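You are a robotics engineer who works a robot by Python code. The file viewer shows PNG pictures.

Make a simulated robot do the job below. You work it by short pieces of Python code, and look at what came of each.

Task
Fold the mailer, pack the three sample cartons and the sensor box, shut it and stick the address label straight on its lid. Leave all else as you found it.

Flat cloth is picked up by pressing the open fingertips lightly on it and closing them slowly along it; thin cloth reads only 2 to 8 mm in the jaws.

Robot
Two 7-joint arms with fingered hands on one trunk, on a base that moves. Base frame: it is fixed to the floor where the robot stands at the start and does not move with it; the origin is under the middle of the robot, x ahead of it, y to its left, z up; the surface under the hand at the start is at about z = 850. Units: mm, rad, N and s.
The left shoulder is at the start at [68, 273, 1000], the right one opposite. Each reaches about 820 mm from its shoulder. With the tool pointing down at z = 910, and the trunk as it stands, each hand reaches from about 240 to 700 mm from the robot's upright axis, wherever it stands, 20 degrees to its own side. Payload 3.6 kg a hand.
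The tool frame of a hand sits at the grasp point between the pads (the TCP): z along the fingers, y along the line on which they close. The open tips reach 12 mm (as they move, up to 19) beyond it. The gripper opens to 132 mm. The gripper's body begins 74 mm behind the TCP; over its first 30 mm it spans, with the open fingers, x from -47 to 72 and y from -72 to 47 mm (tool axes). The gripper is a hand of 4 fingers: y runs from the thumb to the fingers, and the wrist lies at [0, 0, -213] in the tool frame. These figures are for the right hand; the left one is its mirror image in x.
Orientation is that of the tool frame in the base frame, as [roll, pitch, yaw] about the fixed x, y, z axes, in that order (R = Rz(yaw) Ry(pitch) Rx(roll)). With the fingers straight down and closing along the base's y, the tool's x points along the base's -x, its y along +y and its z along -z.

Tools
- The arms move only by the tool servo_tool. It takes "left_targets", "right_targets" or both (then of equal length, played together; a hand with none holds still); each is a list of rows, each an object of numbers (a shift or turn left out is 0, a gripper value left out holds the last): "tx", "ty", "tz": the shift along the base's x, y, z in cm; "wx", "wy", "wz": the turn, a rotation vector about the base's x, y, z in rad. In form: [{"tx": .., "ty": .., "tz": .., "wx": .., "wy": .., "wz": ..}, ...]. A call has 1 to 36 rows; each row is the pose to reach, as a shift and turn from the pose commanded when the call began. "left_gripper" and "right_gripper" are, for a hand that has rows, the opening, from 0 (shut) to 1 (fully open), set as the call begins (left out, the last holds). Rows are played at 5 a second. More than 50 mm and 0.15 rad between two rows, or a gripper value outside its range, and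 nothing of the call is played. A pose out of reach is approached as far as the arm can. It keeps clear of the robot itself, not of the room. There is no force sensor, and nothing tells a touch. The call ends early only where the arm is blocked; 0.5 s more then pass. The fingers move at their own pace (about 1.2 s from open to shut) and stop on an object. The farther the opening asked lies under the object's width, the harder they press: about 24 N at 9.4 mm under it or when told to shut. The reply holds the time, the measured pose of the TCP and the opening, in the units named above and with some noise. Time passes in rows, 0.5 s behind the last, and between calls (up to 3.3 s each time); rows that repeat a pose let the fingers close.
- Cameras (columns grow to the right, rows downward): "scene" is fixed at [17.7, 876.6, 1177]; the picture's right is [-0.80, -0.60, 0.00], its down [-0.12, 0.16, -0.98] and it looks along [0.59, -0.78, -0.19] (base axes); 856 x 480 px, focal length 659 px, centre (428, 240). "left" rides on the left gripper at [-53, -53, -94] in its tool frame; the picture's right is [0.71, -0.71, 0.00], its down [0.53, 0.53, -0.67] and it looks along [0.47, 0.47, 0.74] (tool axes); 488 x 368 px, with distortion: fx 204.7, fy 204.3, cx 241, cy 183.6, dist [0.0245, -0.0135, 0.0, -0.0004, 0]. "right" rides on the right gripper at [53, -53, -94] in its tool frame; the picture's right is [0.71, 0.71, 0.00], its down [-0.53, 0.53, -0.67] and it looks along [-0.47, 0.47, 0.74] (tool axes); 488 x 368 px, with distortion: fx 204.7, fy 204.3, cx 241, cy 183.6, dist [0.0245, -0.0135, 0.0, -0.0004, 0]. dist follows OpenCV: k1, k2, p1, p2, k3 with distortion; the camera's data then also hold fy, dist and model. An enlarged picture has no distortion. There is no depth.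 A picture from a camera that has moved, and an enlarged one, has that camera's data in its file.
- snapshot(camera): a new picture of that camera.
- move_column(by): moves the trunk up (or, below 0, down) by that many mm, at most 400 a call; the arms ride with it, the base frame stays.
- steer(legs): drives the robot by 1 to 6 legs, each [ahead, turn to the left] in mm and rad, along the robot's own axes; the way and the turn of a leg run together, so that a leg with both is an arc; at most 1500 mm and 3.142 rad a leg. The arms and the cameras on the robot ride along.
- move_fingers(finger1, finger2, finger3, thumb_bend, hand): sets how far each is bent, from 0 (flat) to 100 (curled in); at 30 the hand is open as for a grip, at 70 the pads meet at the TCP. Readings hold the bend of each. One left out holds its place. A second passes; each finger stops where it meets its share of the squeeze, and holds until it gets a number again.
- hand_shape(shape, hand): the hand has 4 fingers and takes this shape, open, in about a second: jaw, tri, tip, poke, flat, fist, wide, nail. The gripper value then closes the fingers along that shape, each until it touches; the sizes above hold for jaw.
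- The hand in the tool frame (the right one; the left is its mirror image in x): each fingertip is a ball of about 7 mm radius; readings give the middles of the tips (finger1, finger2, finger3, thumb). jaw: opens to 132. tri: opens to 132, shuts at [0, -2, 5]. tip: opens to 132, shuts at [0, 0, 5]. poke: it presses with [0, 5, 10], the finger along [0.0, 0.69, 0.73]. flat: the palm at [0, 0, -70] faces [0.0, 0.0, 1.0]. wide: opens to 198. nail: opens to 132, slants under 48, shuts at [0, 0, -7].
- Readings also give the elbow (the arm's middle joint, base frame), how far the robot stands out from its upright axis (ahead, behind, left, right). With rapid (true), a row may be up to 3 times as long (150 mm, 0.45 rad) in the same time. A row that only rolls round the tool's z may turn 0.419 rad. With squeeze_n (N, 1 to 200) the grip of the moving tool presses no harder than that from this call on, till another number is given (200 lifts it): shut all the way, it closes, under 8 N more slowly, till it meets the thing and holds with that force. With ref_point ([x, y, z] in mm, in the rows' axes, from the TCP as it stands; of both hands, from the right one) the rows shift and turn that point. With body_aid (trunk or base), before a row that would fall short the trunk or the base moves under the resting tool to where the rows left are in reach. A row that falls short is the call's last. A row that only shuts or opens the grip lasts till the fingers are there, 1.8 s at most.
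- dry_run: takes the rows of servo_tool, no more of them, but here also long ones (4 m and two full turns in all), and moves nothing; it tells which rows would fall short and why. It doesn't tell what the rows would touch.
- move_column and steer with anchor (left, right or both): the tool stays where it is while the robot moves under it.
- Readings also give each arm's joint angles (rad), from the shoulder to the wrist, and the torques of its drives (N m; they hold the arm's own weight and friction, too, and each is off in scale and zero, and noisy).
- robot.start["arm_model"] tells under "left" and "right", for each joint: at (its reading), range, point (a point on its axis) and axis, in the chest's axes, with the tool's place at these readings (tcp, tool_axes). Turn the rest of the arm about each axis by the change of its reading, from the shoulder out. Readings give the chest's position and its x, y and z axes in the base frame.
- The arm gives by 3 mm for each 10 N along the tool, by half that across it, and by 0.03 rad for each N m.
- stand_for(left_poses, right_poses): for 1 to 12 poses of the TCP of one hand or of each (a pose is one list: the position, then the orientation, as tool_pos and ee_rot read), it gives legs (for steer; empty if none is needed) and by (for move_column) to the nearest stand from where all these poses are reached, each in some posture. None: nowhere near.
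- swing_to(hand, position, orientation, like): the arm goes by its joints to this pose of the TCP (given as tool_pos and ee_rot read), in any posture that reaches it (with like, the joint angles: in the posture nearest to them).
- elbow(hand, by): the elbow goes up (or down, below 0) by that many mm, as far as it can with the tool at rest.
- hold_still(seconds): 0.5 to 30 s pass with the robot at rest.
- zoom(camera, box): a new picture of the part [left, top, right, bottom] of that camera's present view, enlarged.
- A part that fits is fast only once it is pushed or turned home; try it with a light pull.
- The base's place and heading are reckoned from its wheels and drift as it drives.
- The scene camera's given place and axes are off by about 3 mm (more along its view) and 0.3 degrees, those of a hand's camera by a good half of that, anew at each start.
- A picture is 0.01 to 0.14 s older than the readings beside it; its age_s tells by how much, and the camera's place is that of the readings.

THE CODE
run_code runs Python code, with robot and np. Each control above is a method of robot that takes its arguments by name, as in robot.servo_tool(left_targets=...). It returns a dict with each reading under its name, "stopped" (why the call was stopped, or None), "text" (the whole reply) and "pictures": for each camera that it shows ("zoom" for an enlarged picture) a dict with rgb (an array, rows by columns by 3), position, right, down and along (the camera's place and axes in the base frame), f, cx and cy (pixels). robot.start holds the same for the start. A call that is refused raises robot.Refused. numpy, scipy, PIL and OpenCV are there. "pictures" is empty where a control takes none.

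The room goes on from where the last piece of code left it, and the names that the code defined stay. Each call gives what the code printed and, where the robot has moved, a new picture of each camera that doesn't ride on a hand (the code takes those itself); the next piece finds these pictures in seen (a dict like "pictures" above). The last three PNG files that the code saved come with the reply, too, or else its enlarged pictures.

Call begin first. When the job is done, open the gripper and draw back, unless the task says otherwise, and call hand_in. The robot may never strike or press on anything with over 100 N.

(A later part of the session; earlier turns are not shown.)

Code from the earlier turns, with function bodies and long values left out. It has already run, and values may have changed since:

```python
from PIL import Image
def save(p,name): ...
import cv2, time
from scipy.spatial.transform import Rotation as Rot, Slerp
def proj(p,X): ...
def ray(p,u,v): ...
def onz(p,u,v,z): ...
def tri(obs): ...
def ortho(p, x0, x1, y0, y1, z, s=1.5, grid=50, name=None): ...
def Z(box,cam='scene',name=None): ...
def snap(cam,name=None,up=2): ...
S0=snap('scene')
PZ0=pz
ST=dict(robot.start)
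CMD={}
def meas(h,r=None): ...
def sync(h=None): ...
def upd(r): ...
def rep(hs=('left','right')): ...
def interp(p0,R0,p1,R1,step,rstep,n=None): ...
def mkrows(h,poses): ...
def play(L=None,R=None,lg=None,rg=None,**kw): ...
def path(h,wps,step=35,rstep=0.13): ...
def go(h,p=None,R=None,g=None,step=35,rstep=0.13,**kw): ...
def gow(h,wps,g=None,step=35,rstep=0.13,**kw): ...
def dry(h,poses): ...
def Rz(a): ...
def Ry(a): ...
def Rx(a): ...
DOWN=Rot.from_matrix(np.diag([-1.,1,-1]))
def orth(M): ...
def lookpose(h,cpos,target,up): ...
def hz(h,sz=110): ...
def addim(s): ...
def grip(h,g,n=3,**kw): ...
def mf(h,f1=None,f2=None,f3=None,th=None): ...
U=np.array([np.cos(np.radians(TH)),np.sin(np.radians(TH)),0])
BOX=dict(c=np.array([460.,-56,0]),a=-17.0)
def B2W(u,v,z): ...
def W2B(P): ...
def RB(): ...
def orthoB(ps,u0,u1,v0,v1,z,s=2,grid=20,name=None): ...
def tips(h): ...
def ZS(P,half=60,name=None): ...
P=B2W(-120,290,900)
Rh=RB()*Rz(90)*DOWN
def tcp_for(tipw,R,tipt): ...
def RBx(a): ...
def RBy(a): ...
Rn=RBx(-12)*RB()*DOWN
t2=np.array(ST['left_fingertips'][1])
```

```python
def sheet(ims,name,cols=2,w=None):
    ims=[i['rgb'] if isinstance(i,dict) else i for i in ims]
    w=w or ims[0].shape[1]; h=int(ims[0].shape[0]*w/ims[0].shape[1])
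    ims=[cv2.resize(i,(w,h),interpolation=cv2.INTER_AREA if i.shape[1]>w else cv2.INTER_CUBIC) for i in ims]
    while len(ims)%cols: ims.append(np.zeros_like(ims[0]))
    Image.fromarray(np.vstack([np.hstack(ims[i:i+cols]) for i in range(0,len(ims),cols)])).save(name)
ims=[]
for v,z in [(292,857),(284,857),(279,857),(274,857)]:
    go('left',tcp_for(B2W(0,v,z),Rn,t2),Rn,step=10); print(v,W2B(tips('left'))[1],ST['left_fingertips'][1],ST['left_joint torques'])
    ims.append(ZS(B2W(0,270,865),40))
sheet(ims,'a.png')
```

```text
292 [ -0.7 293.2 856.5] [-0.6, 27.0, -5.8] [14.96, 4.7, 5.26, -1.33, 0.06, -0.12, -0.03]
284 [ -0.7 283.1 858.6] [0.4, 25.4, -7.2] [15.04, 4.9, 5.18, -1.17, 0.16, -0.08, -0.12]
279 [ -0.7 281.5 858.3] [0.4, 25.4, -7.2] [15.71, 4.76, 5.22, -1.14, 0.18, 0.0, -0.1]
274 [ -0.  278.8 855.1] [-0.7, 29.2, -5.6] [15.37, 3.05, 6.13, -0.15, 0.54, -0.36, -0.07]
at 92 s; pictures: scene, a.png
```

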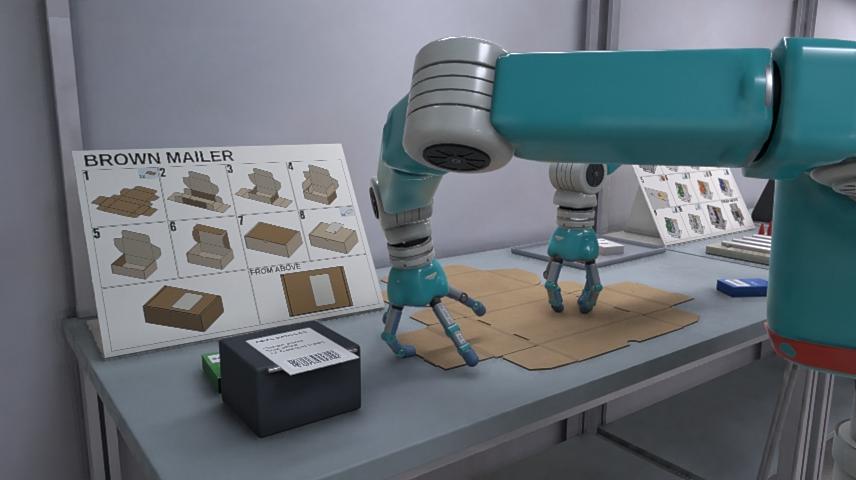

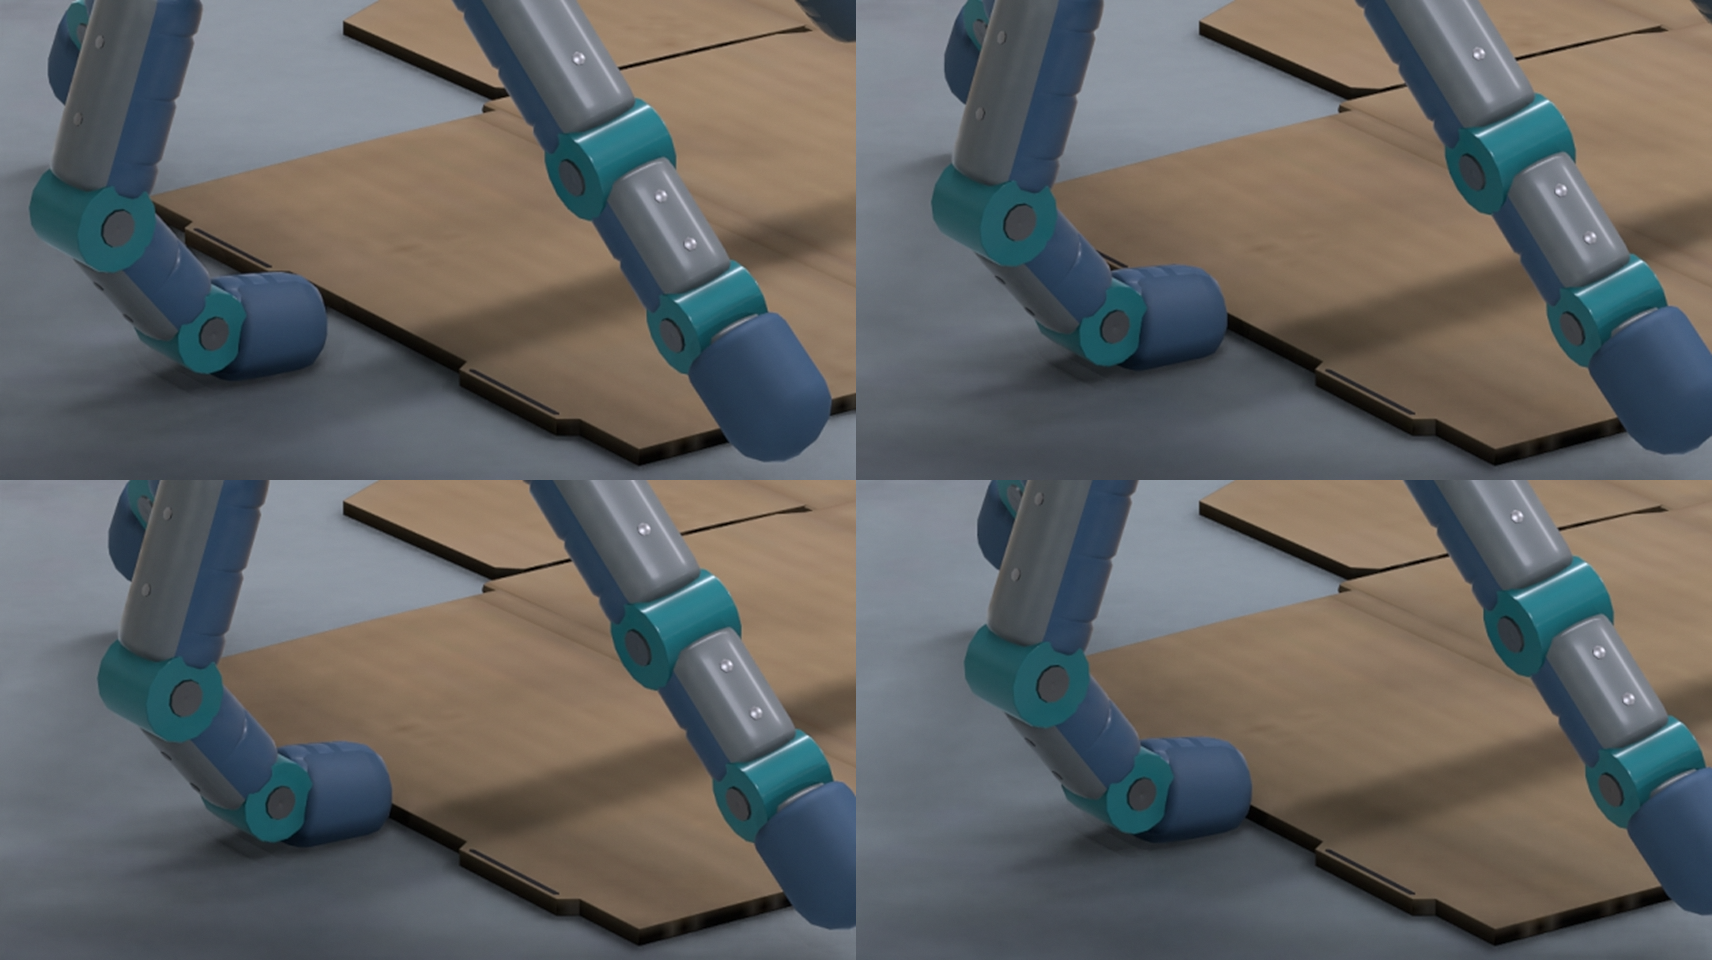

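```python
ims=[]
for v,z in [(274,861),(274,866),(273,873),(272,882)]:
    go('left',tcp_for(B2W(0,v,z),Rn,t2),Rn,step=3); print(v,W2B(tips('left'))[1],ST['left_fingertips'][1],ST['left_joint torques'])
    ims.append(ZS(B2W(0,250,865),50))
sheet(ims,'a.png')
```

```text
274 [  0.  279.5 858.5] [-0.5, 30.2, -4.9] [15.74, 4.06, 6.52, -0.2, 0.68, -0.21, -0.12]
274 [ -0.2 278.7 863.8] [-0.5, 30.2, -4.9] [15.76, 4.48, 6.21, -0.76, 0.6, -0.36, -0.13]
273 [ -1.4 278.8 871. ] [-0.5, 30.2, -4.9] [15.62, 3.96, 6.2, -0.76, 0.59, -0.43, -0.1]
272 [  0.1 276.6 881.1] [-0.5, 30.2, -4.9] [15.77, 3.91, 6.72, -0.34, 0.62, -0.37, -0.16]
at 96 s; pictures: scene, a.png
```

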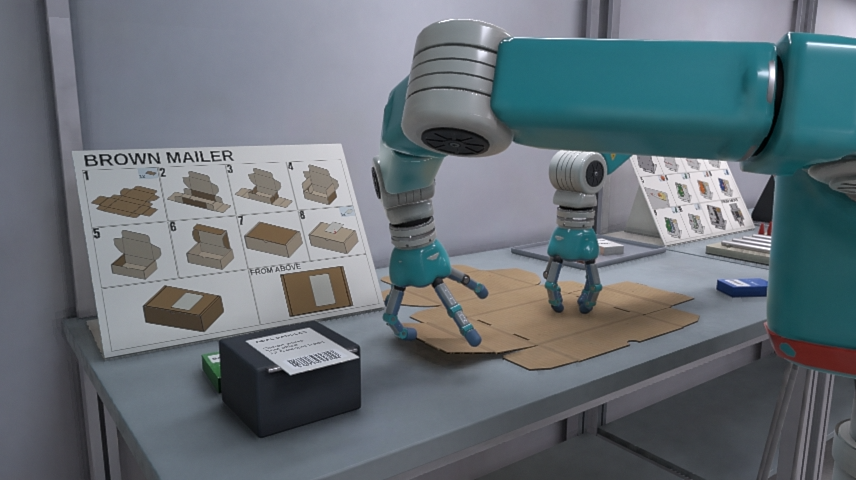

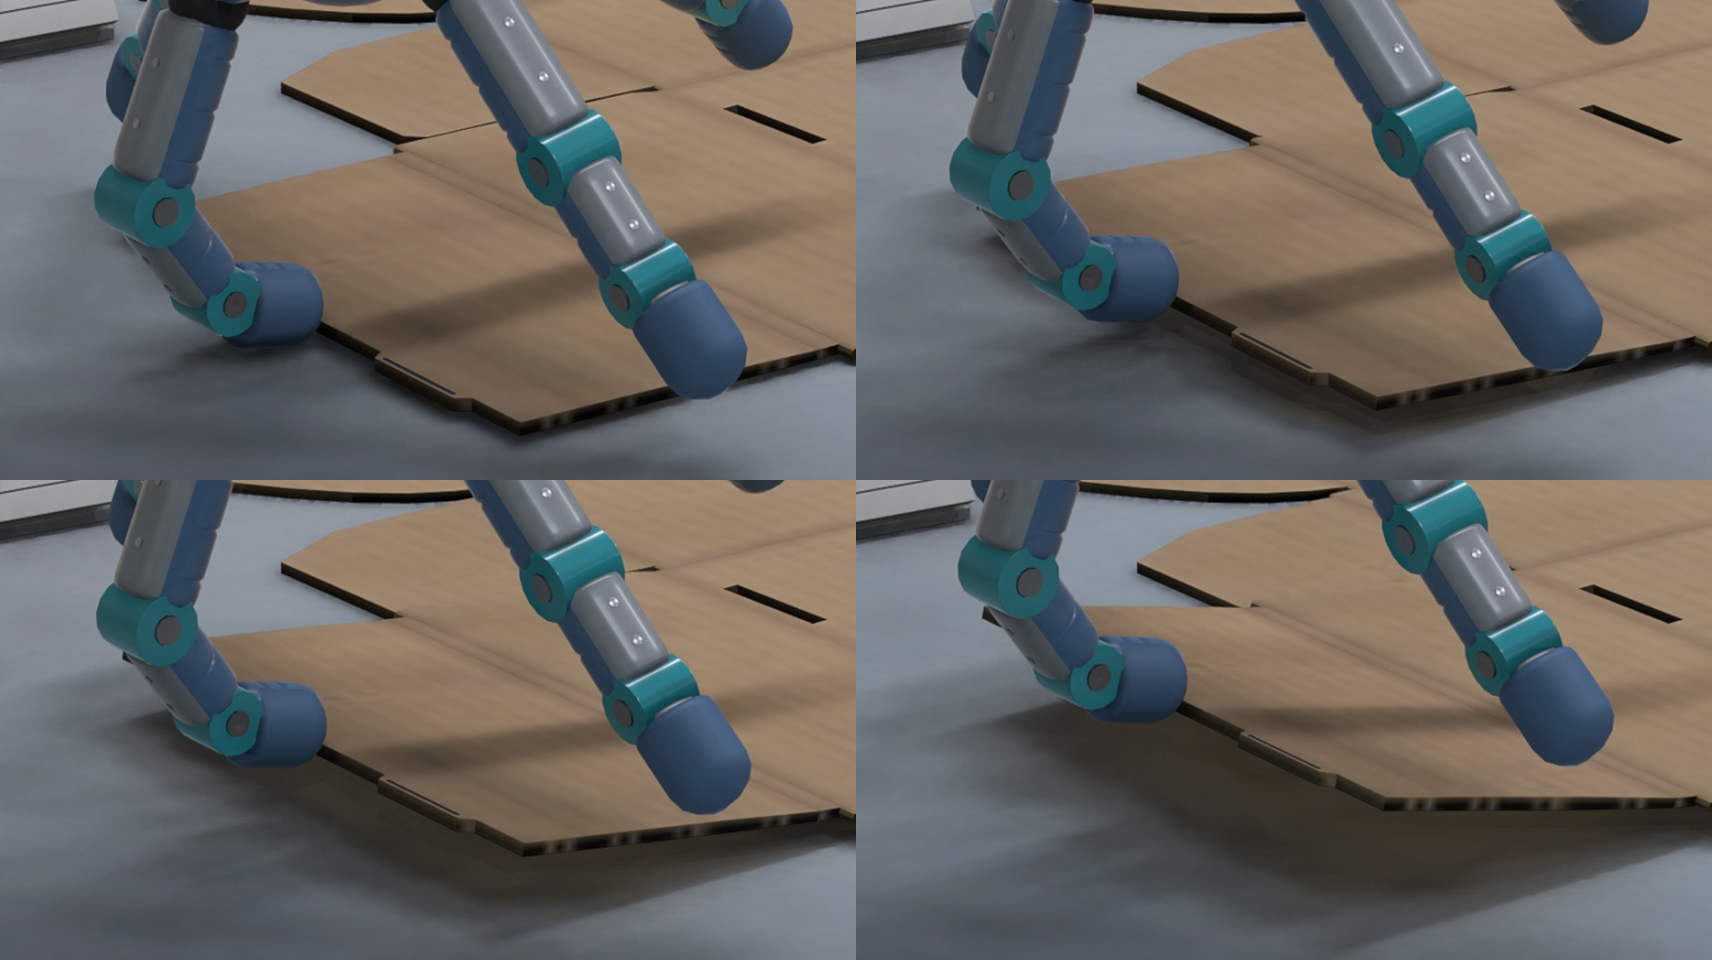

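```python
go('left',tcp_for(B2W(0,300,886),Rn,t2),Rn,step=6)
go('left',tcp_for(B2W(0,305,960),Rn,t2),Rn)
ZS(B2W(0,220,865),50,'a.png')
```

```text
at 98 s; pictures: scene, a.png
```

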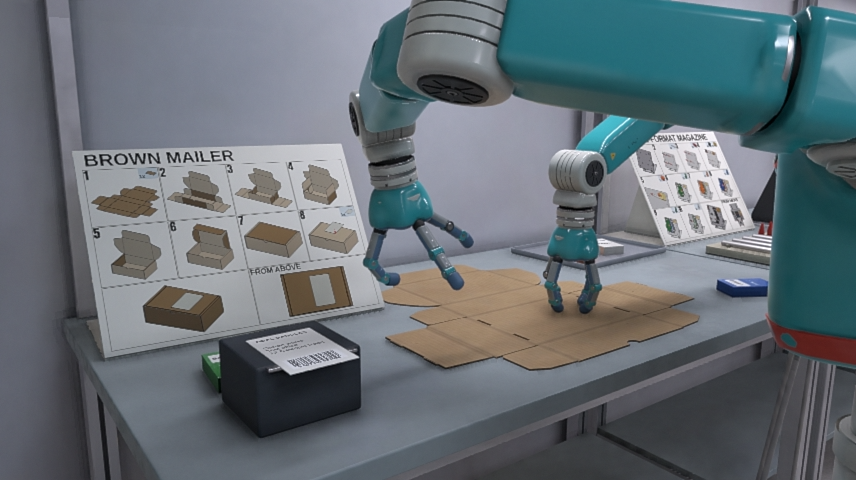

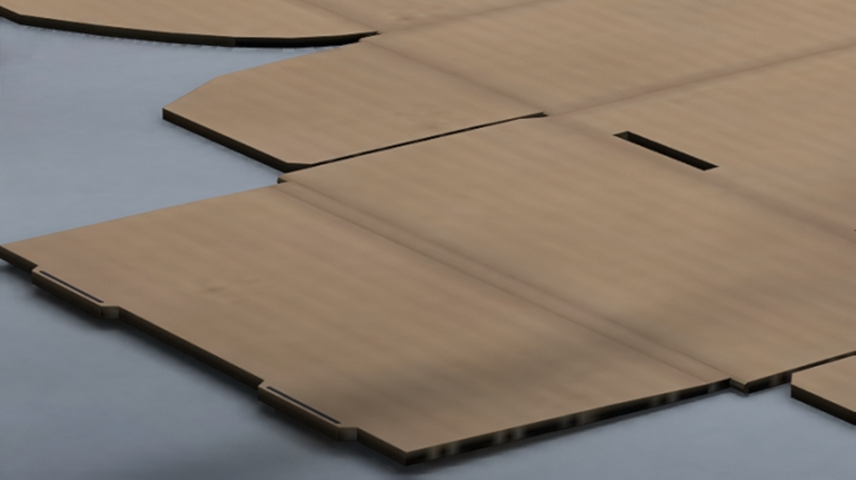

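```python
Rf=RBy(-12)*RB()*Rz(90)*DOWN
vv=75
def arc_nail(th,c=5):
    t=np.radians(th); return B2W(-77-(74-c)*np.cos(t)-4.5,vv,853+(74-c)*np.sin(t)+4)
P=path('left',[(tcp_for(B2W(-168,vv,930),Rf,t2),Rf),(tcp_for(B2W(-168,vv,857),Rf,t2),Rf)])
print(dry('left',P))
go('left',tcp_for(B2W(-168,vv,930),Rf,t2),Rf); rep(['left'])
go('left',tcp_for(B2W(-168,vv,857),Rf,t2),Rf,step=20)
go('left',tcp_for(arc_nail(0),Rf,t2),Rf,step=6); print(W2B(tips('left'))[1],ST['left_fingertips'][1],ST['left_joint torques'])
ims=[ZS(B2W(-100,50,885),70)]
for a,b in [(0,12),(12,30),(30,50)]:
    play(L=[(tcp_for(arc_nail(t),Rf,t2),Rf) for t in np.linspace(a,b,5)[1:]])
    print(b,W2B(tips('left'))[1],W2B(arc_nail(b)),ST['left_fingertips'][1],ST['left_joint torques'])
    ims.append(ZS(B2W(-100,50,885),70))
sheet(ims,'a.png')
```

```text
every row is in reach
left fingertips at the last pose, as now bent (base frame): [[373.0, 148.0, 866.0], [320.0, 64.0, 857.0], [318.0, -35.0, 864.0], [435.0, 29.0, 888.0]]
left pos [348.8  57.1 929.5] err [ 2.4  1.7 -0.4] roterr 0.006 w 121.3 q [1.93, 0.61, -1.83, 2.16, -1.71, 0.99, 1.67]
[-153.8   74.5  857.7] [-0.7, 29.2, -5.5] [13.16, 5.42, 5.05, -2.3, -0.74, -0.1, -0.1]
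12 [-147.9   75.5  872.4] [-149.    75.   871.3] [-1.0, 26.3, -6.4] [12.5, 5.0, 5.05, -0.68, -0.08, 0.16, -0.13]
30 [-140.8   76.2  892.5] [-141.3   75.   891.5] [-1.0, 26.3, -6.4] [12.25, 4.67, 4.95, -0.9, -0.14, 0.01, -0.08]
50 [-124.1   75.6  912.8] [-125.9   75.   909.9] [-1.0, 26.3, -6.4] [12.57, 4.42, 5.26, -1.32, -0.15, 0.07, -0.1]
at 107 s; pictures: scene, a.png
```

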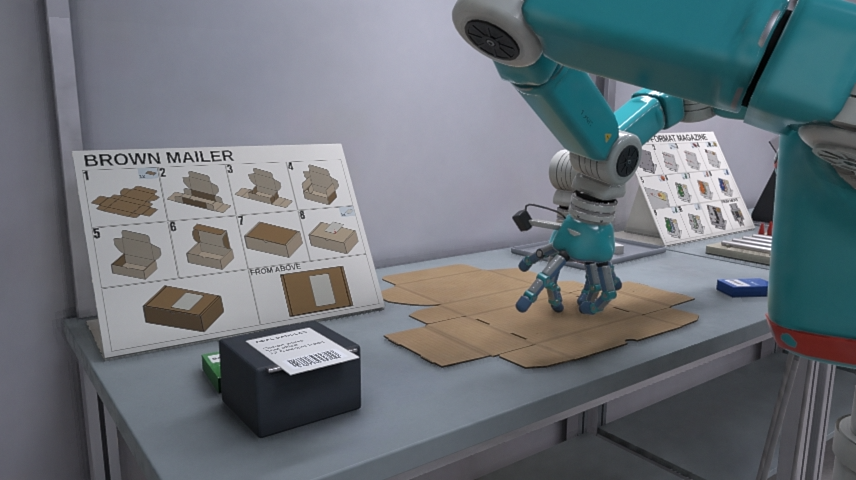

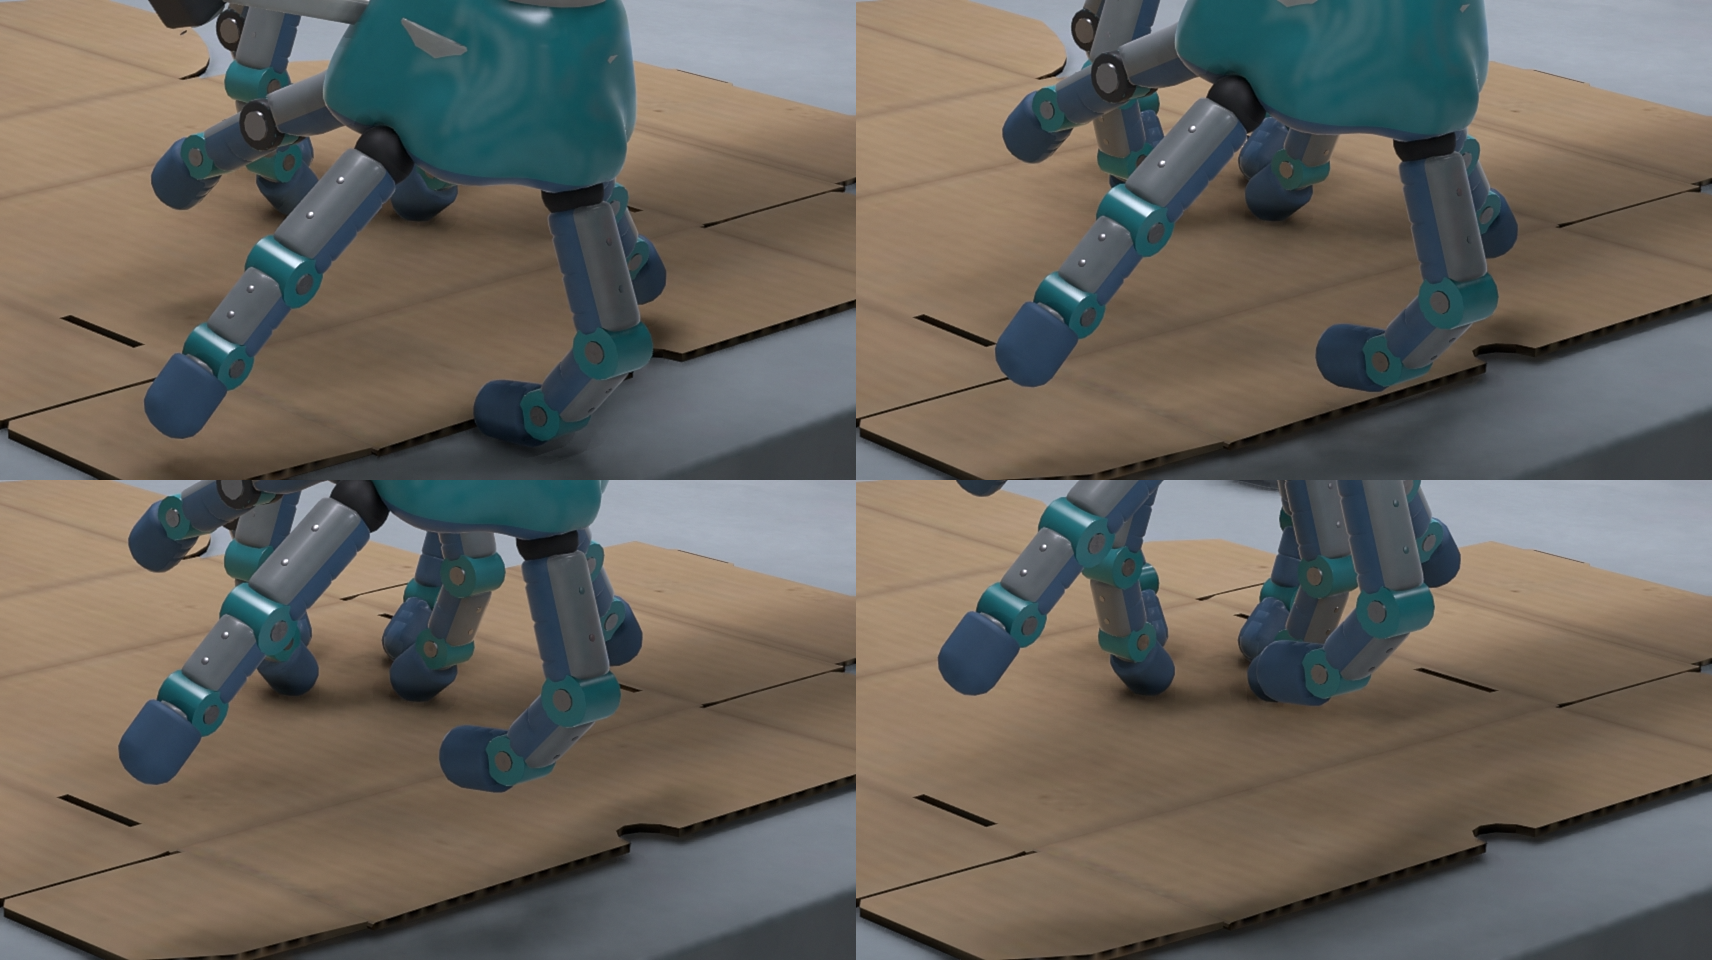

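```python
go('left',B2W(-100,220,1000))
ZB=853.0
ANG=dict(F=0,B=0,FL=0,FR=0,BL=0,BR=0,SL=0,SR=0,S1L=0,S1R=0,S2L=0,S2R=0,lid=0,T=0,DL=0,DR=0)
def hingeT(pt,axis,deg):
    R=Rot.from_rotvec(np.array(axis,float)*np.radians(deg)).as_matrix(); T=np.eye(4);T[:3,:3]=R;pt=np.array(pt,float);T[:3,3]=pt-R@pt;return T
def panelT(A=None):
    a=dict(ANG); a.update(A or {}); hz_=-1.5
    T={'base':np.eye(4)}
    T['F']=hingeT([-76.5,0,hz_],[0,1,0],a['F']); T['B']=hingeT([76.5,0,hz_],[0,-1,0],a['B'])
    T['lid']=T['B']@hingeT([151,0,hz_],[0,-1,0],a['lid']); T['T']=T['lid']@hingeT([300,0,hz_],[0,-1,0],a['T'])
    for s,k in((1,'L'),(-1,'R')):
        T['F'+k]=T['F']@hingeT([0,s*117.5,hz_],[s,0,0],a['F'+k]); T['B'+k]=T['B']@hingeT([0,s*117.5,hz_],[s,0,0],a['B'+k])
        T['D'+k]=T['lid']@hingeT([0,s*109.5,hz_],[s,0,0],a['D'+k])
        T['S'+k]=hingeT([0,s*121,hz_],[s,0,0],a['S'+k]); T['S1'+k]=T['S'+k]@hingeT([0,s*195.5,hz_],[s,0,0],a['S1'+k]); T['S2'+k]=T['S1'+k]@hingeT([0,s*202,hz_],[s,0,0],a['S2'+k])
    return T
POLY={'base':[(-76.5,-121),(-76.5,121),(76.5,121),(76.5,-121)],
 'F':[(-76.5,-117.5),(-76.5,117.5),(-150.7,117.5),(-150.7,10),(-140,0),(-150.7,-10),(-150.7,-117.5)],
 'B':[(76.5,-117.5),(76.5,117.5),(151,117.5),(151,-117.5)],
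 'lid':[(151,-109.5),(151,109.5),(300,109.5),(300,-109.5)],
 'T':[(300,-104.5),(300,104.5),(345,104.5),(359,98),(366,83),(366,-83),(359,-98),(345,-104.5)]}
for s,k in((1,'L'),(-1,'R')):
    ear=[(79.5,117.5),(79.5,185),(83,189.5),(133,189.5),(145.7,165),(149,117.5)]
    POLY['B'+k]=[(u,s*v) for u,v in ear]; POLY['F'+k]=[(-u,s*v) for u,v in ear]
    POLY['D'+k]=[(u,s*v) for u,v in [(153.5,109.5),(155,120),(160,131),(169,141),(182,153),(197,164),(216.5,175),(270.5,175),(293.5,109.5)]]
    POLY['S'+k]=[(u,s*v) for u,v in [(-77.5,121),(-77.5,195.5),(77.5,195.5),(77.5,121)]]
    POLY['S1'+k]=[(u,s*v) for u,v in [(-73.5,195.5),(-73.5,202),(73.5,202),(73.5,195.5)]]
    POLY['S2'+k]=[(u,s*v) for u,v in [(-73.5,202),(-70.5,275),(-54,275),(-52,278.5),(-29,278.5),(-27,275),(27,275),(29,278.5),(52,278.5),(54,275),(70.5,275),(73.5,202)]]
SLOTS=[[(a*25,s*111.8),(a*56.3,s*111.8),(a*56.3,s*116.5),(a*25,s*116.5)] for a in(1,-1) for s in(1,-1)]
def PB(panel,u,v,w=0,A=None):
    q=panelT(A)[panel]@np.array([u,v,w,1.]); return np.array([q[0],q[1],q[2]+ZB])
def PW(panel,u,v,w=0,A=None): return B2W(*PB(panel,u,v,w,A))
def overlay(p,A=None,name=None,only=None,w=0,up=1):
    im=p['rgb'].copy()
    if up!=1: im=cv2.resize(im,None,fx=up,fy=up,interpolation=cv2.INTER_CUBIC)
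    T=panelT(A); L=[(k,v) for k,v in POLY.items()]+[('base',s) for s in SLOTS]
    for k,pl in L:
        if only and k not in only: continue
        q=np.array([T[k]@np.array([u,v,w,1.]) for u,v in pl+[pl[0]]])[:,:3]
        q=np.concatenate([np.linspace(q[i],q[i+1],6) for i in range(len(q)-1)])
        X=B2W(q[:,0],q[:,1],q[:,2]+ZB)
        if ((X-p['position'])@p['along']).min()<10: continue
        uv=(proj(p,X)+.5)*up-.5
        cv2.polylines(im,[np.round(uv*16).astype(np.int32)],False,(0,255,0),1,cv2.LINE_AA,4)
    if name: Image.fromarray(im).save(name)
    return im
pz=Z([370,225,720,385])
sheet([overlay(PZ0),overlay(pz)],'a.png',1,w=1300)
```

```text
at 109 s; pictures: scene, a.png
```

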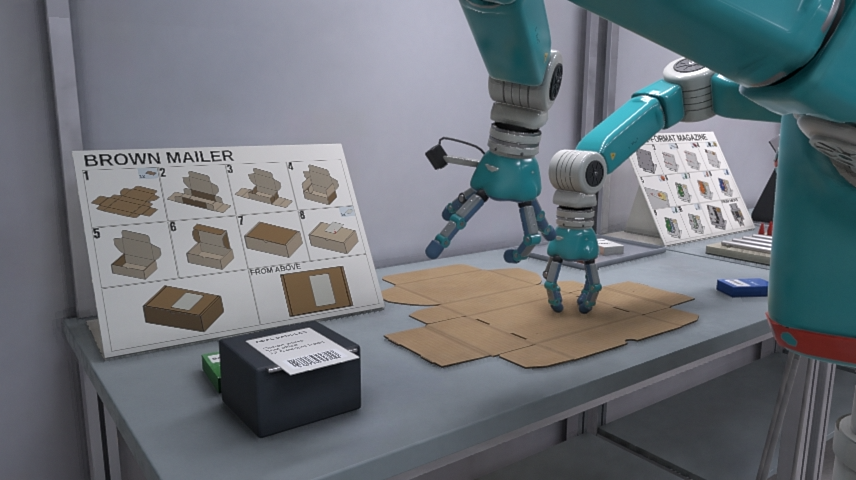

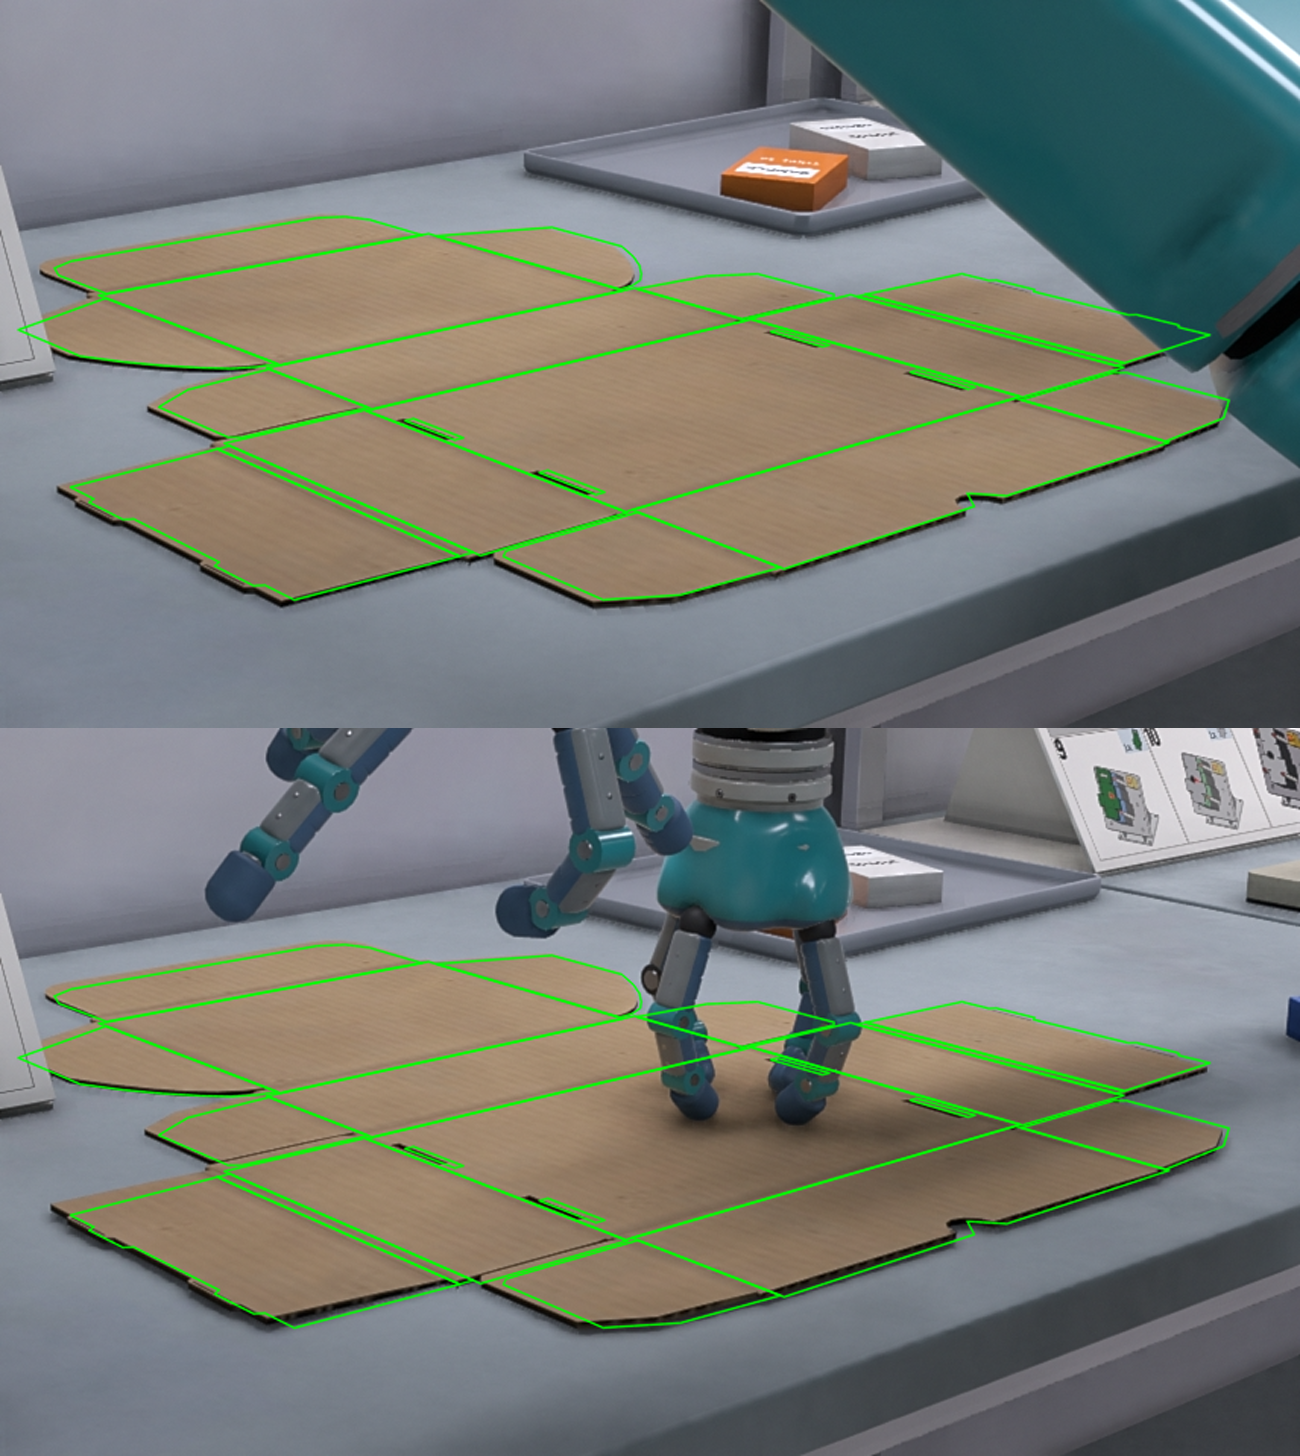

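```python
from scipy.optimize import least_squares
from scipy.ndimage import distance_transform_edt, map_coordinates
def brown(p,thr=26):
    im=cv2.GaussianBlur(p['rgb'].astype(np.float32),(0,0),0.8)
    return ((im[...,0]-im[...,2])>thr)&(im[...,0]-im[...,1]<60)
def sdf(m): return distance_transform_edt(~m)-distance_transform_edt(m)+np.where(m,.5,-.5)
OUT={'F':[2,5],'T':[1,2,3,4,5,6,7]}
for k in 'LR':
    OUT['B'+k]=[2,3,4];OUT['F'+k]=[2,3,4];OUT['D'+k]=[2,3,4,5,6,7];OUT['S2'+k]=[0,1,3,5,7,9,10]
def edgepts(sel,A=None,n=6):
    T=panelT(A);o=[]
    for k,idx in sel.items():
        pl=POLY[k]+[POLY[k][0]]
        for i in idx:
            for t in np.linspace(.15,.85,n):
                a=np.array(pl[i])*(1-t)+np.array(pl[i+1])*t; o.append((T[k]@[a[0],a[1],0,1])[:3])
    return np.array(o)
sel={k:v for k,v in OUT.items() if k not in('T',)}; sel['S2R']=[9,10]; sel['DL']=[2,3,4,5]
q=edgepts(sel); X=B2W(q[:,0],q[:,1],q[:,2]+ZB)
D=sdf(brown(PZ0))
RAW=dict((k,np.array(S0[k])) for k in('position','right','down','along'))
def corr(p,x):
    p=dict(p); Rc=Rot.from_rotvec(x[3:6]/1000)
    p['position']=np.array(p['position'])+x[:3]
    for k in('right','down','along'): p[k]=Rc.apply(p[k])
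    return p
def res(x):
    uv=proj(corr(PZ0,x),X); return np.r_[map_coordinates(D,[uv[:,1],uv[:,0]],order=1,mode='nearest'),x[:3]/3,x[3:]/5]
s=least_squares(res,np.zeros(6),loss='soft_l1',diff_step=None,x_scale=1); print(s.x,np.median(np.abs(res(s.x)[:-6])),np.median(np.abs(res(np.zeros(6))[:-6])))
SC=s.x
_Z=Z; _snap=snap
def Z(box,cam='scene',name=None):
    p=_Z(box,cam,name); return corr(p,SC) if cam=='scene' else p
def snap(cam,name=None,up=2):
    p=_snap(cam,name,up); return corr(p,SC) if cam=='scene' else p
S0=snap('scene')
sheet([overlay(corr(PZ0,SC))],'a.png',1,w=1300)
Rk=RB()*Rz(90)*DOWN
print(dry('left',[(tcp_for(B2W(-238+12,20,830),Rk,t2),Rk),(tcp_for(B2W(-238-20,20,830),Rk,t2),Rk)]))
```

```text
[ 2.5 -4.6 -1.9 -3.2  3.9 -2.1] 0.2747456401400369 1.8725051615737094
every row is in reach
left fingertips at the last pose, as now bent (base frame): [[272.0, 121.0, 834.0], [218.0, 37.0, 830.0], [216.0, -61.0, 832.0], [337.0, 1.0, 836.0]]
at 109 s; pictures: scene, a.png
```

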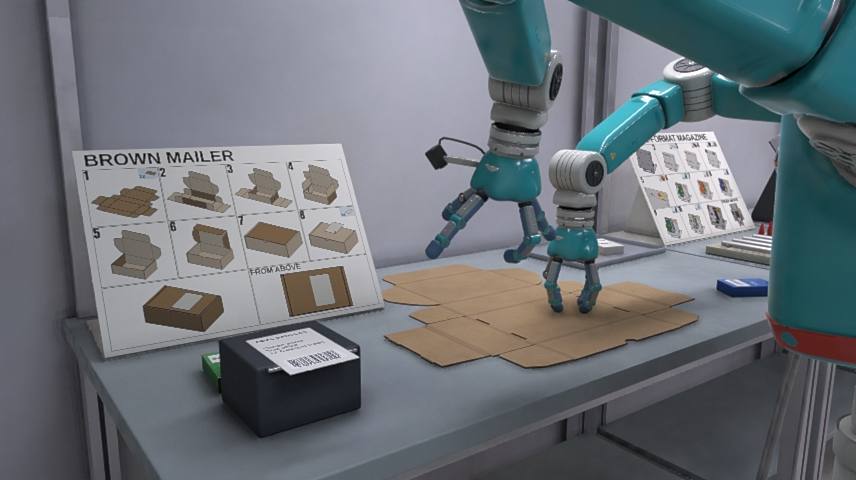

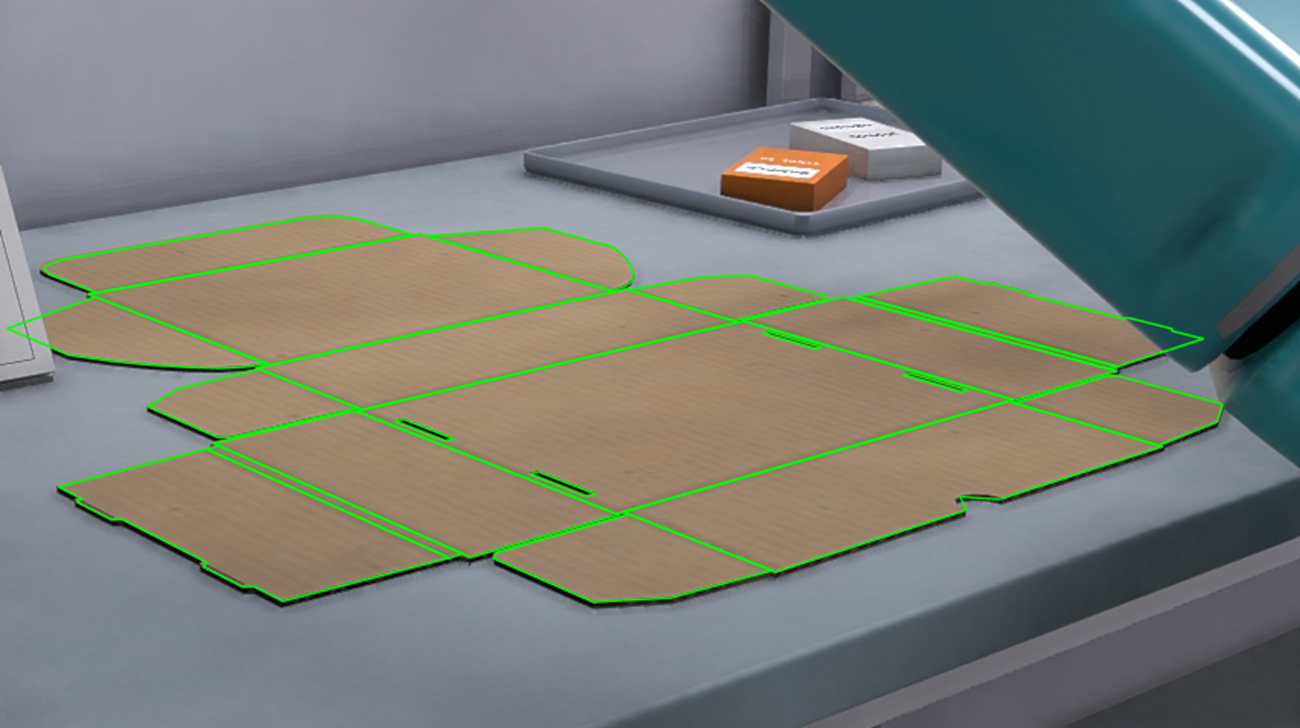

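```python
TABF=dict(c=BOX['c'].copy(),a=BOX['a'])
def T2W(u,v,z):
    a=np.radians(TABF['a']); c=TABF['c']; return np.array([c[0]+u*np.cos(a)-v*np.sin(a),c[1]+u*np.sin(a)+v*np.cos(a),z])
def W2T(P):
    P=np.asarray(P,float);a=np.radians(TABF['a']); d=P-TABF['c']
    return np.stack([d[...,0]*np.cos(a)+d[...,1]*np.sin(a),-d[...,0]*np.sin(a)+d[...,1]*np.cos(a),P[...,2]],-1)
def fitpose(p,sel,free=(),pose=True,n=6,verbose=True):
    D=sdf(brown(p)); c0=BOX['c'].copy(); a0=BOX['a']; A0={k:ANG[k] for k in free}
    def setx(x):
        BOX['c']=c0+np.array([x[0],x[1],0])*pose; BOX['a']=a0+x[2]/3*pose
        for i,k in enumerate(free): ANG[k]=A0[k]+x[3+i]
    def res(x):
        setx(x); q=edgepts(sel,n=n); uv=proj(p,B2W(q[:,0],q[:,1],q[:,2]+ZB))
        return np.r_[map_coordinates(D,[uv[:,1],uv[:,0]],order=1,mode='nearest'),x/50]
    x=np.zeros(3+len(free))
    for fs in(5,1):
        x=least_squares(lambda y:res(y-100),x+100,loss='cauchy',f_scale=fs,diff_step=1e-3).x-100
    r=res(x)
    if verbose: print('box',W2T(BOX['c'])[:2],'a %.2f'%BOX['a'],{k:round(ANG[k],1) for k in free},'res %.2f'%np.median(np.abs(r)))
go('right',T2W(10,-50,863))
go('right',T2W(10-85,-50,863),step=10); rep(['right'])
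BOX['c']=T2W(-82,0,0)
pz=Z([400,235,770,443])
fitpose(pz,OUT,free=('F','S2L'))
sheet([overlay(pz)],'a.png',1,w=1300)
```

```text
right pos [375.7 -83.4 865.3] err [ 2.8 -0.8  2.3] roterr 0.007 w 40.5 q [1.68, 0.61, -1.81, 1.91, -1.58, 1.05, 1.9]
box [ 1.1 -1. ] a -17.86 {'F': np.float64(28.8), 'S2L': np.float64(1.0)} res 0.51
at 111 s; pictures: scene, a.png
```

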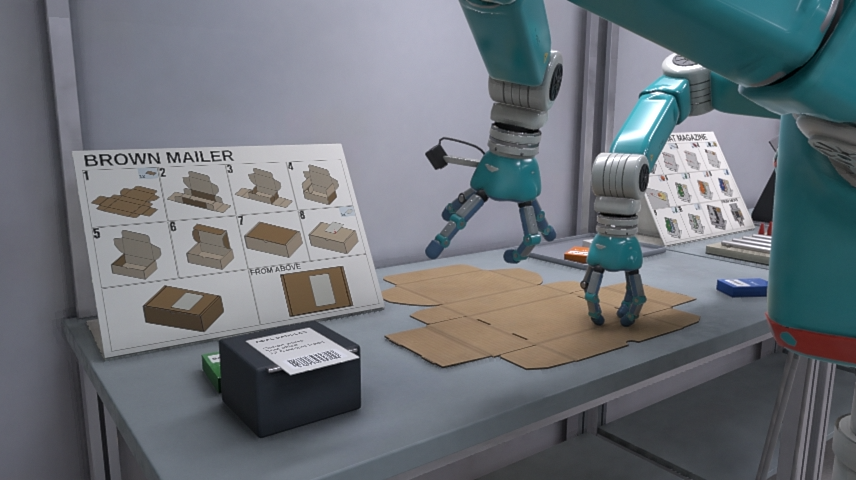

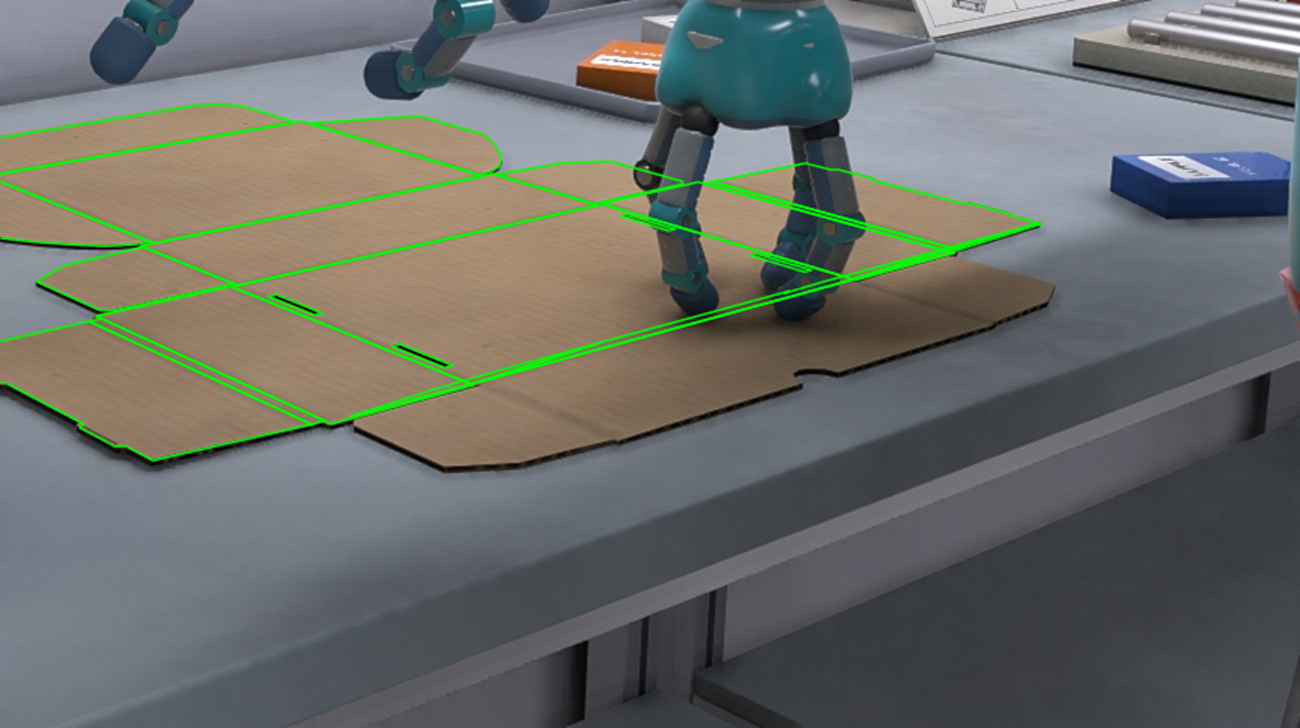

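```python
ANG['F']=1.5
go('right',np.array(CMD['right'][0])+[0,0,70])
upd(robot.hand_shape(shape='jaw',hand='left'))
Rl0=RB()*DOWN; Rr0=RB()*Rz(90)*DOWN
PL=path('left',[(B2W(120,243,940),Rl0)]); PR=path('right',[(B2W(120,-243,940),Rr0)])
print(dry('left',PL+[(B2W(120,243,862),Rl0)]),dry('right',PR+[(B2W(120,-243,862),Rr0)]))
```

```text
left hand would fall short: row 13, 14 (row 13: the arm is stretched; short by 14.0 mm and 0.087 rad; the last pose is in reach with the trunk moved by -150.0 mm; with body_aid the robot looks for a place from which the rows are in reach)
left fingertips at the last pose, as now bent (base frame): [[719.0, 114.0, 858.0], [670.0, 204.0, 856.0], [583.0, 158.0, 854.0], [627.0, 68.0, 857.0]] every row is in reach
right fingertips at the last pose, as now bent (base frame): [[492.0, -351.0, 857.0], [474.0, -317.0, 857.0], [508.0, -300.0, 858.0], [526.0, -334.0, 858.0]]
at 113 s; pictures: scene
```

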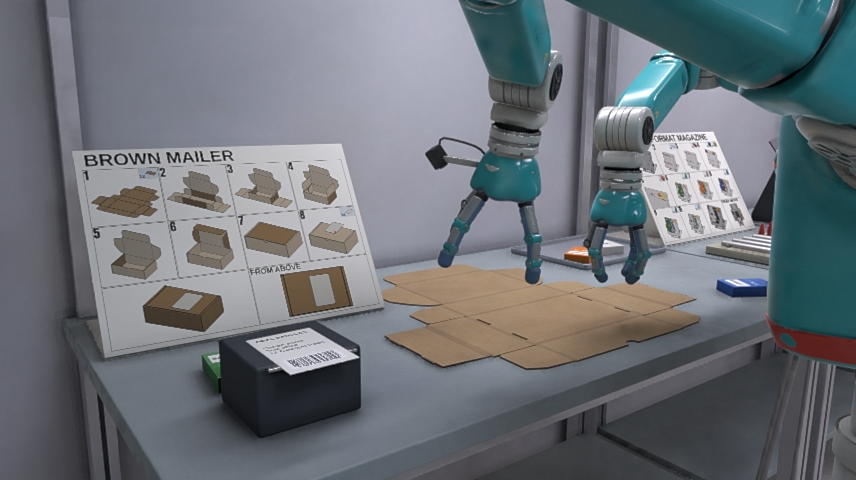

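```python
Rl1=RBy(-18)*Rl0; Rr1=RBy(-12)*Rr0
tl=np.array([26.,0,5]); tr=np.array([0,26.,5])
PL=path('left',[(tcp_for(B2W(90,243,930),Rl1,tl),Rl1)]); PR=path('right',[(tcp_for(B2W(90,-243,930),Rr1,tr),Rr1)])
print(dry('left',PL+[(tcp_for(B2W(90,243,858),Rl1,tl),Rl1)]))
play(L=PL,R=PR,lg=0.3,rg=0.3)
def both(lp,lR,rp,rR,step=20,**kw):
    n=max(len(path('left',[(lp,lR)],step)),len(path('right',[(rp,rR)],step)))
    L=interp(*CMD['left'],np.array(lp,float),lR,0,0,n); R=interp(*CMD['right'],np.array(rp,float),rR,0,0,n)
    return play(L=L,R=R,**kw)
both(tcp_for(B2W(90,243,865),Rl1,tl),Rl1,tcp_for(B2W(90,-243,865),Rr1,tr),Rr1)
print(W2B(tips('left')),W2B(tips('right')))
```

```text
every row is in reach
left fingertips at the last pose, as now bent (base frame): [[711.0, 117.0, 889.0], [666.0, 205.0, 865.0], [582.0, 159.0, 842.0], [621.0, 69.0, 866.0]]
[[139.6 242.  880.6]
 [115.  269.3 872.3]
 [ 89.5 242.1 863.9]
 [115.8 215.1 871.7]] [[ 115.4 -269.3  870.2]
 [  89.1 -241.1  864. ]
 [ 114.6 -214.5  871. ]
 [ 141.9 -241.3  877.5]]
at 118 s; pictures: scene
```

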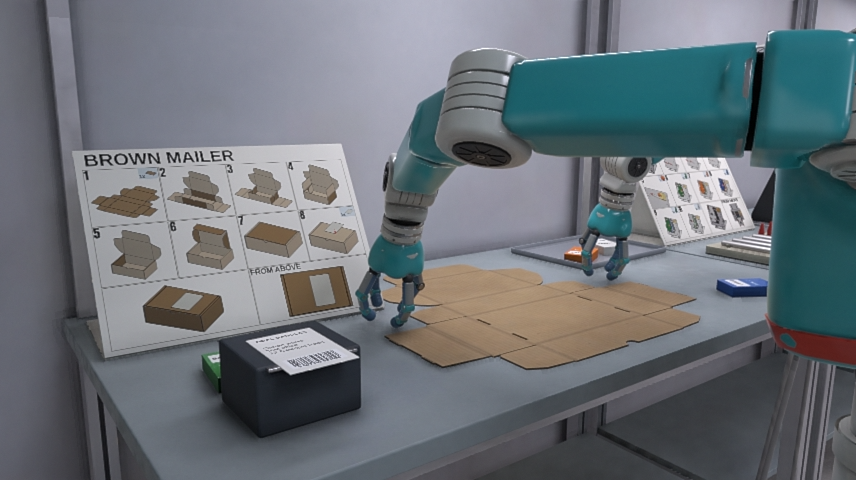

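```python
both(np.array(CMD['left'][0])+[0,0,15]+U*20,Rl1,np.array(CMD['right'][0])+[0,0,15]+U*20,Rr1)
mf('left',f3=47); mf('right',f2=47); upd(robot.hold_still(seconds=0.7))
tl=np.array(ST['left_fingertips'][2]); tr=np.array(ST['right_fingertips'][1]); print(tl,tr)
both(tcp_for(B2W(88,243,858),Rl1,tl),Rl1,tcp_for(B2W(88,-243,858),Rr1,tr),Rr1,step=10)
print(W2B(tips('left'))[2],W2B(tips('right'))[1])
both(tcp_for(B2W(60,243,858),Rl1,tl),Rl1,tcp_for(B2W(60,-243,858),Rr1,tr),Rr1,step=6)
print(W2B(tips('left'))[2],W2B(tips('right'))[1])
sheet([ZS(B2W(60,243,865),50),ZS(B2W(60,-243,865),60)],'a.png')
```

```text
[44.6  0.   4.5] [-0.1 45.5  4.5]
[ 89.  243.4 858. ] [  87.7 -243.5  858.2]
[ 61.  243.2 856.6] [  61.5 -243.9  858.1]
at 124 s; pictures: scene, a.png
```

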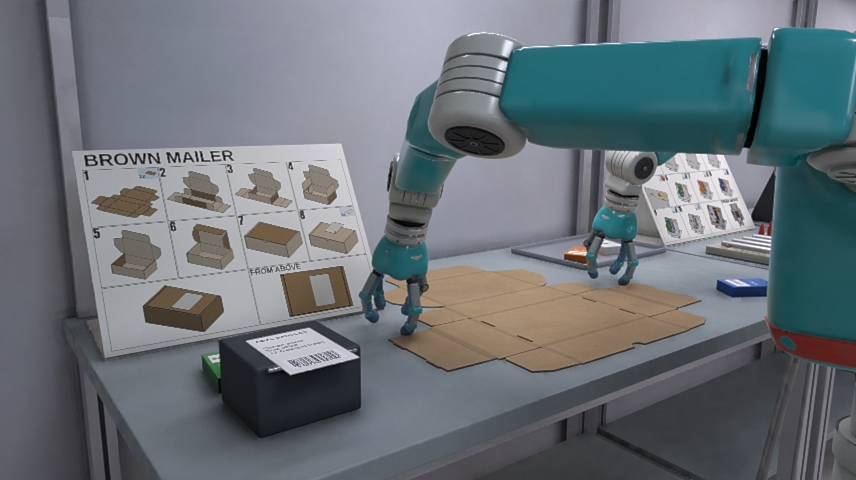

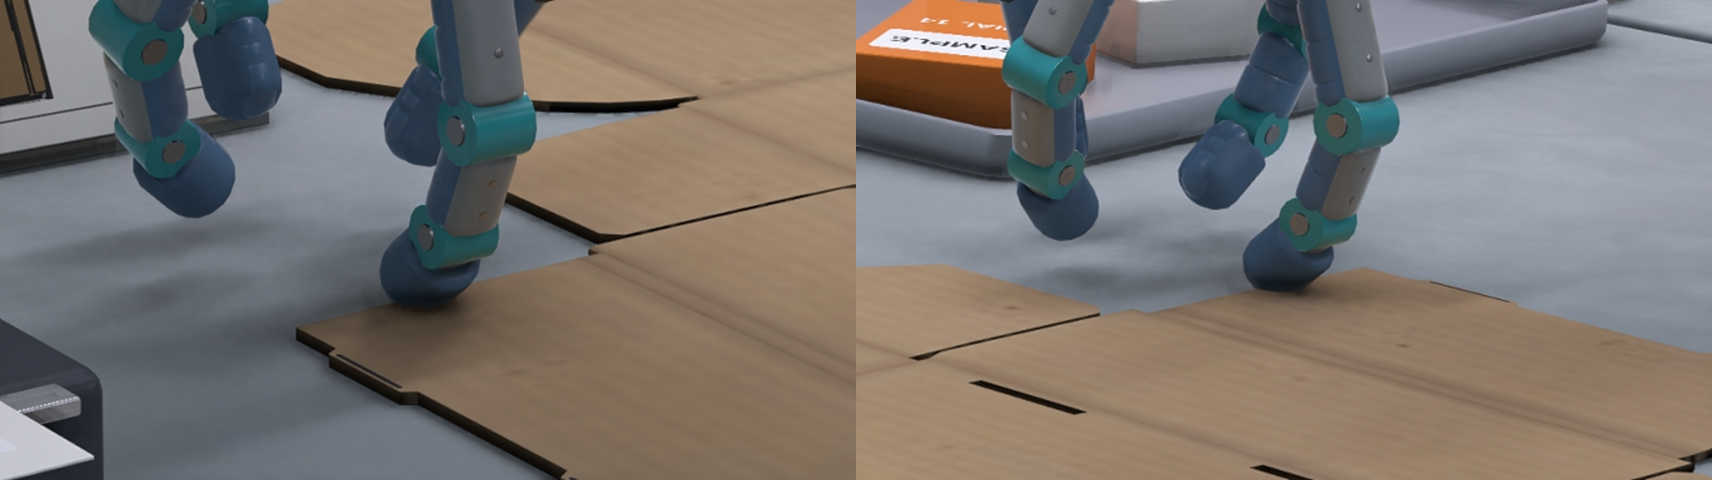

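```python
both(tcp_for(B2W(-12,243,857.5),Rl1,tl),Rl1,tcp_for(B2W(-12,-243,857.5),Rr1,tr),Rr1,step=8)
both(np.array(CMD['left'][0])+[0,0,20]+U*8,Rl1,np.array(CMD['right'][0])+[0,0,20]+U*8,Rr1)
both(np.array(CMD['left'][0])+[0,0,70],Rl1,np.array(CMD['right'][0])+[0,0,70],Rr1)
BOX['c']=B2W(-86,0,0)
pz=Z([400,235,770,443])
fitpose(pz,OUT)
sheet([overlay(pz)],'a.png',1,w=1300)
```

```text
box [-82.1   1.7] a -18.04 {} res 0.49
at 129 s; pictures: scene, a.png
```

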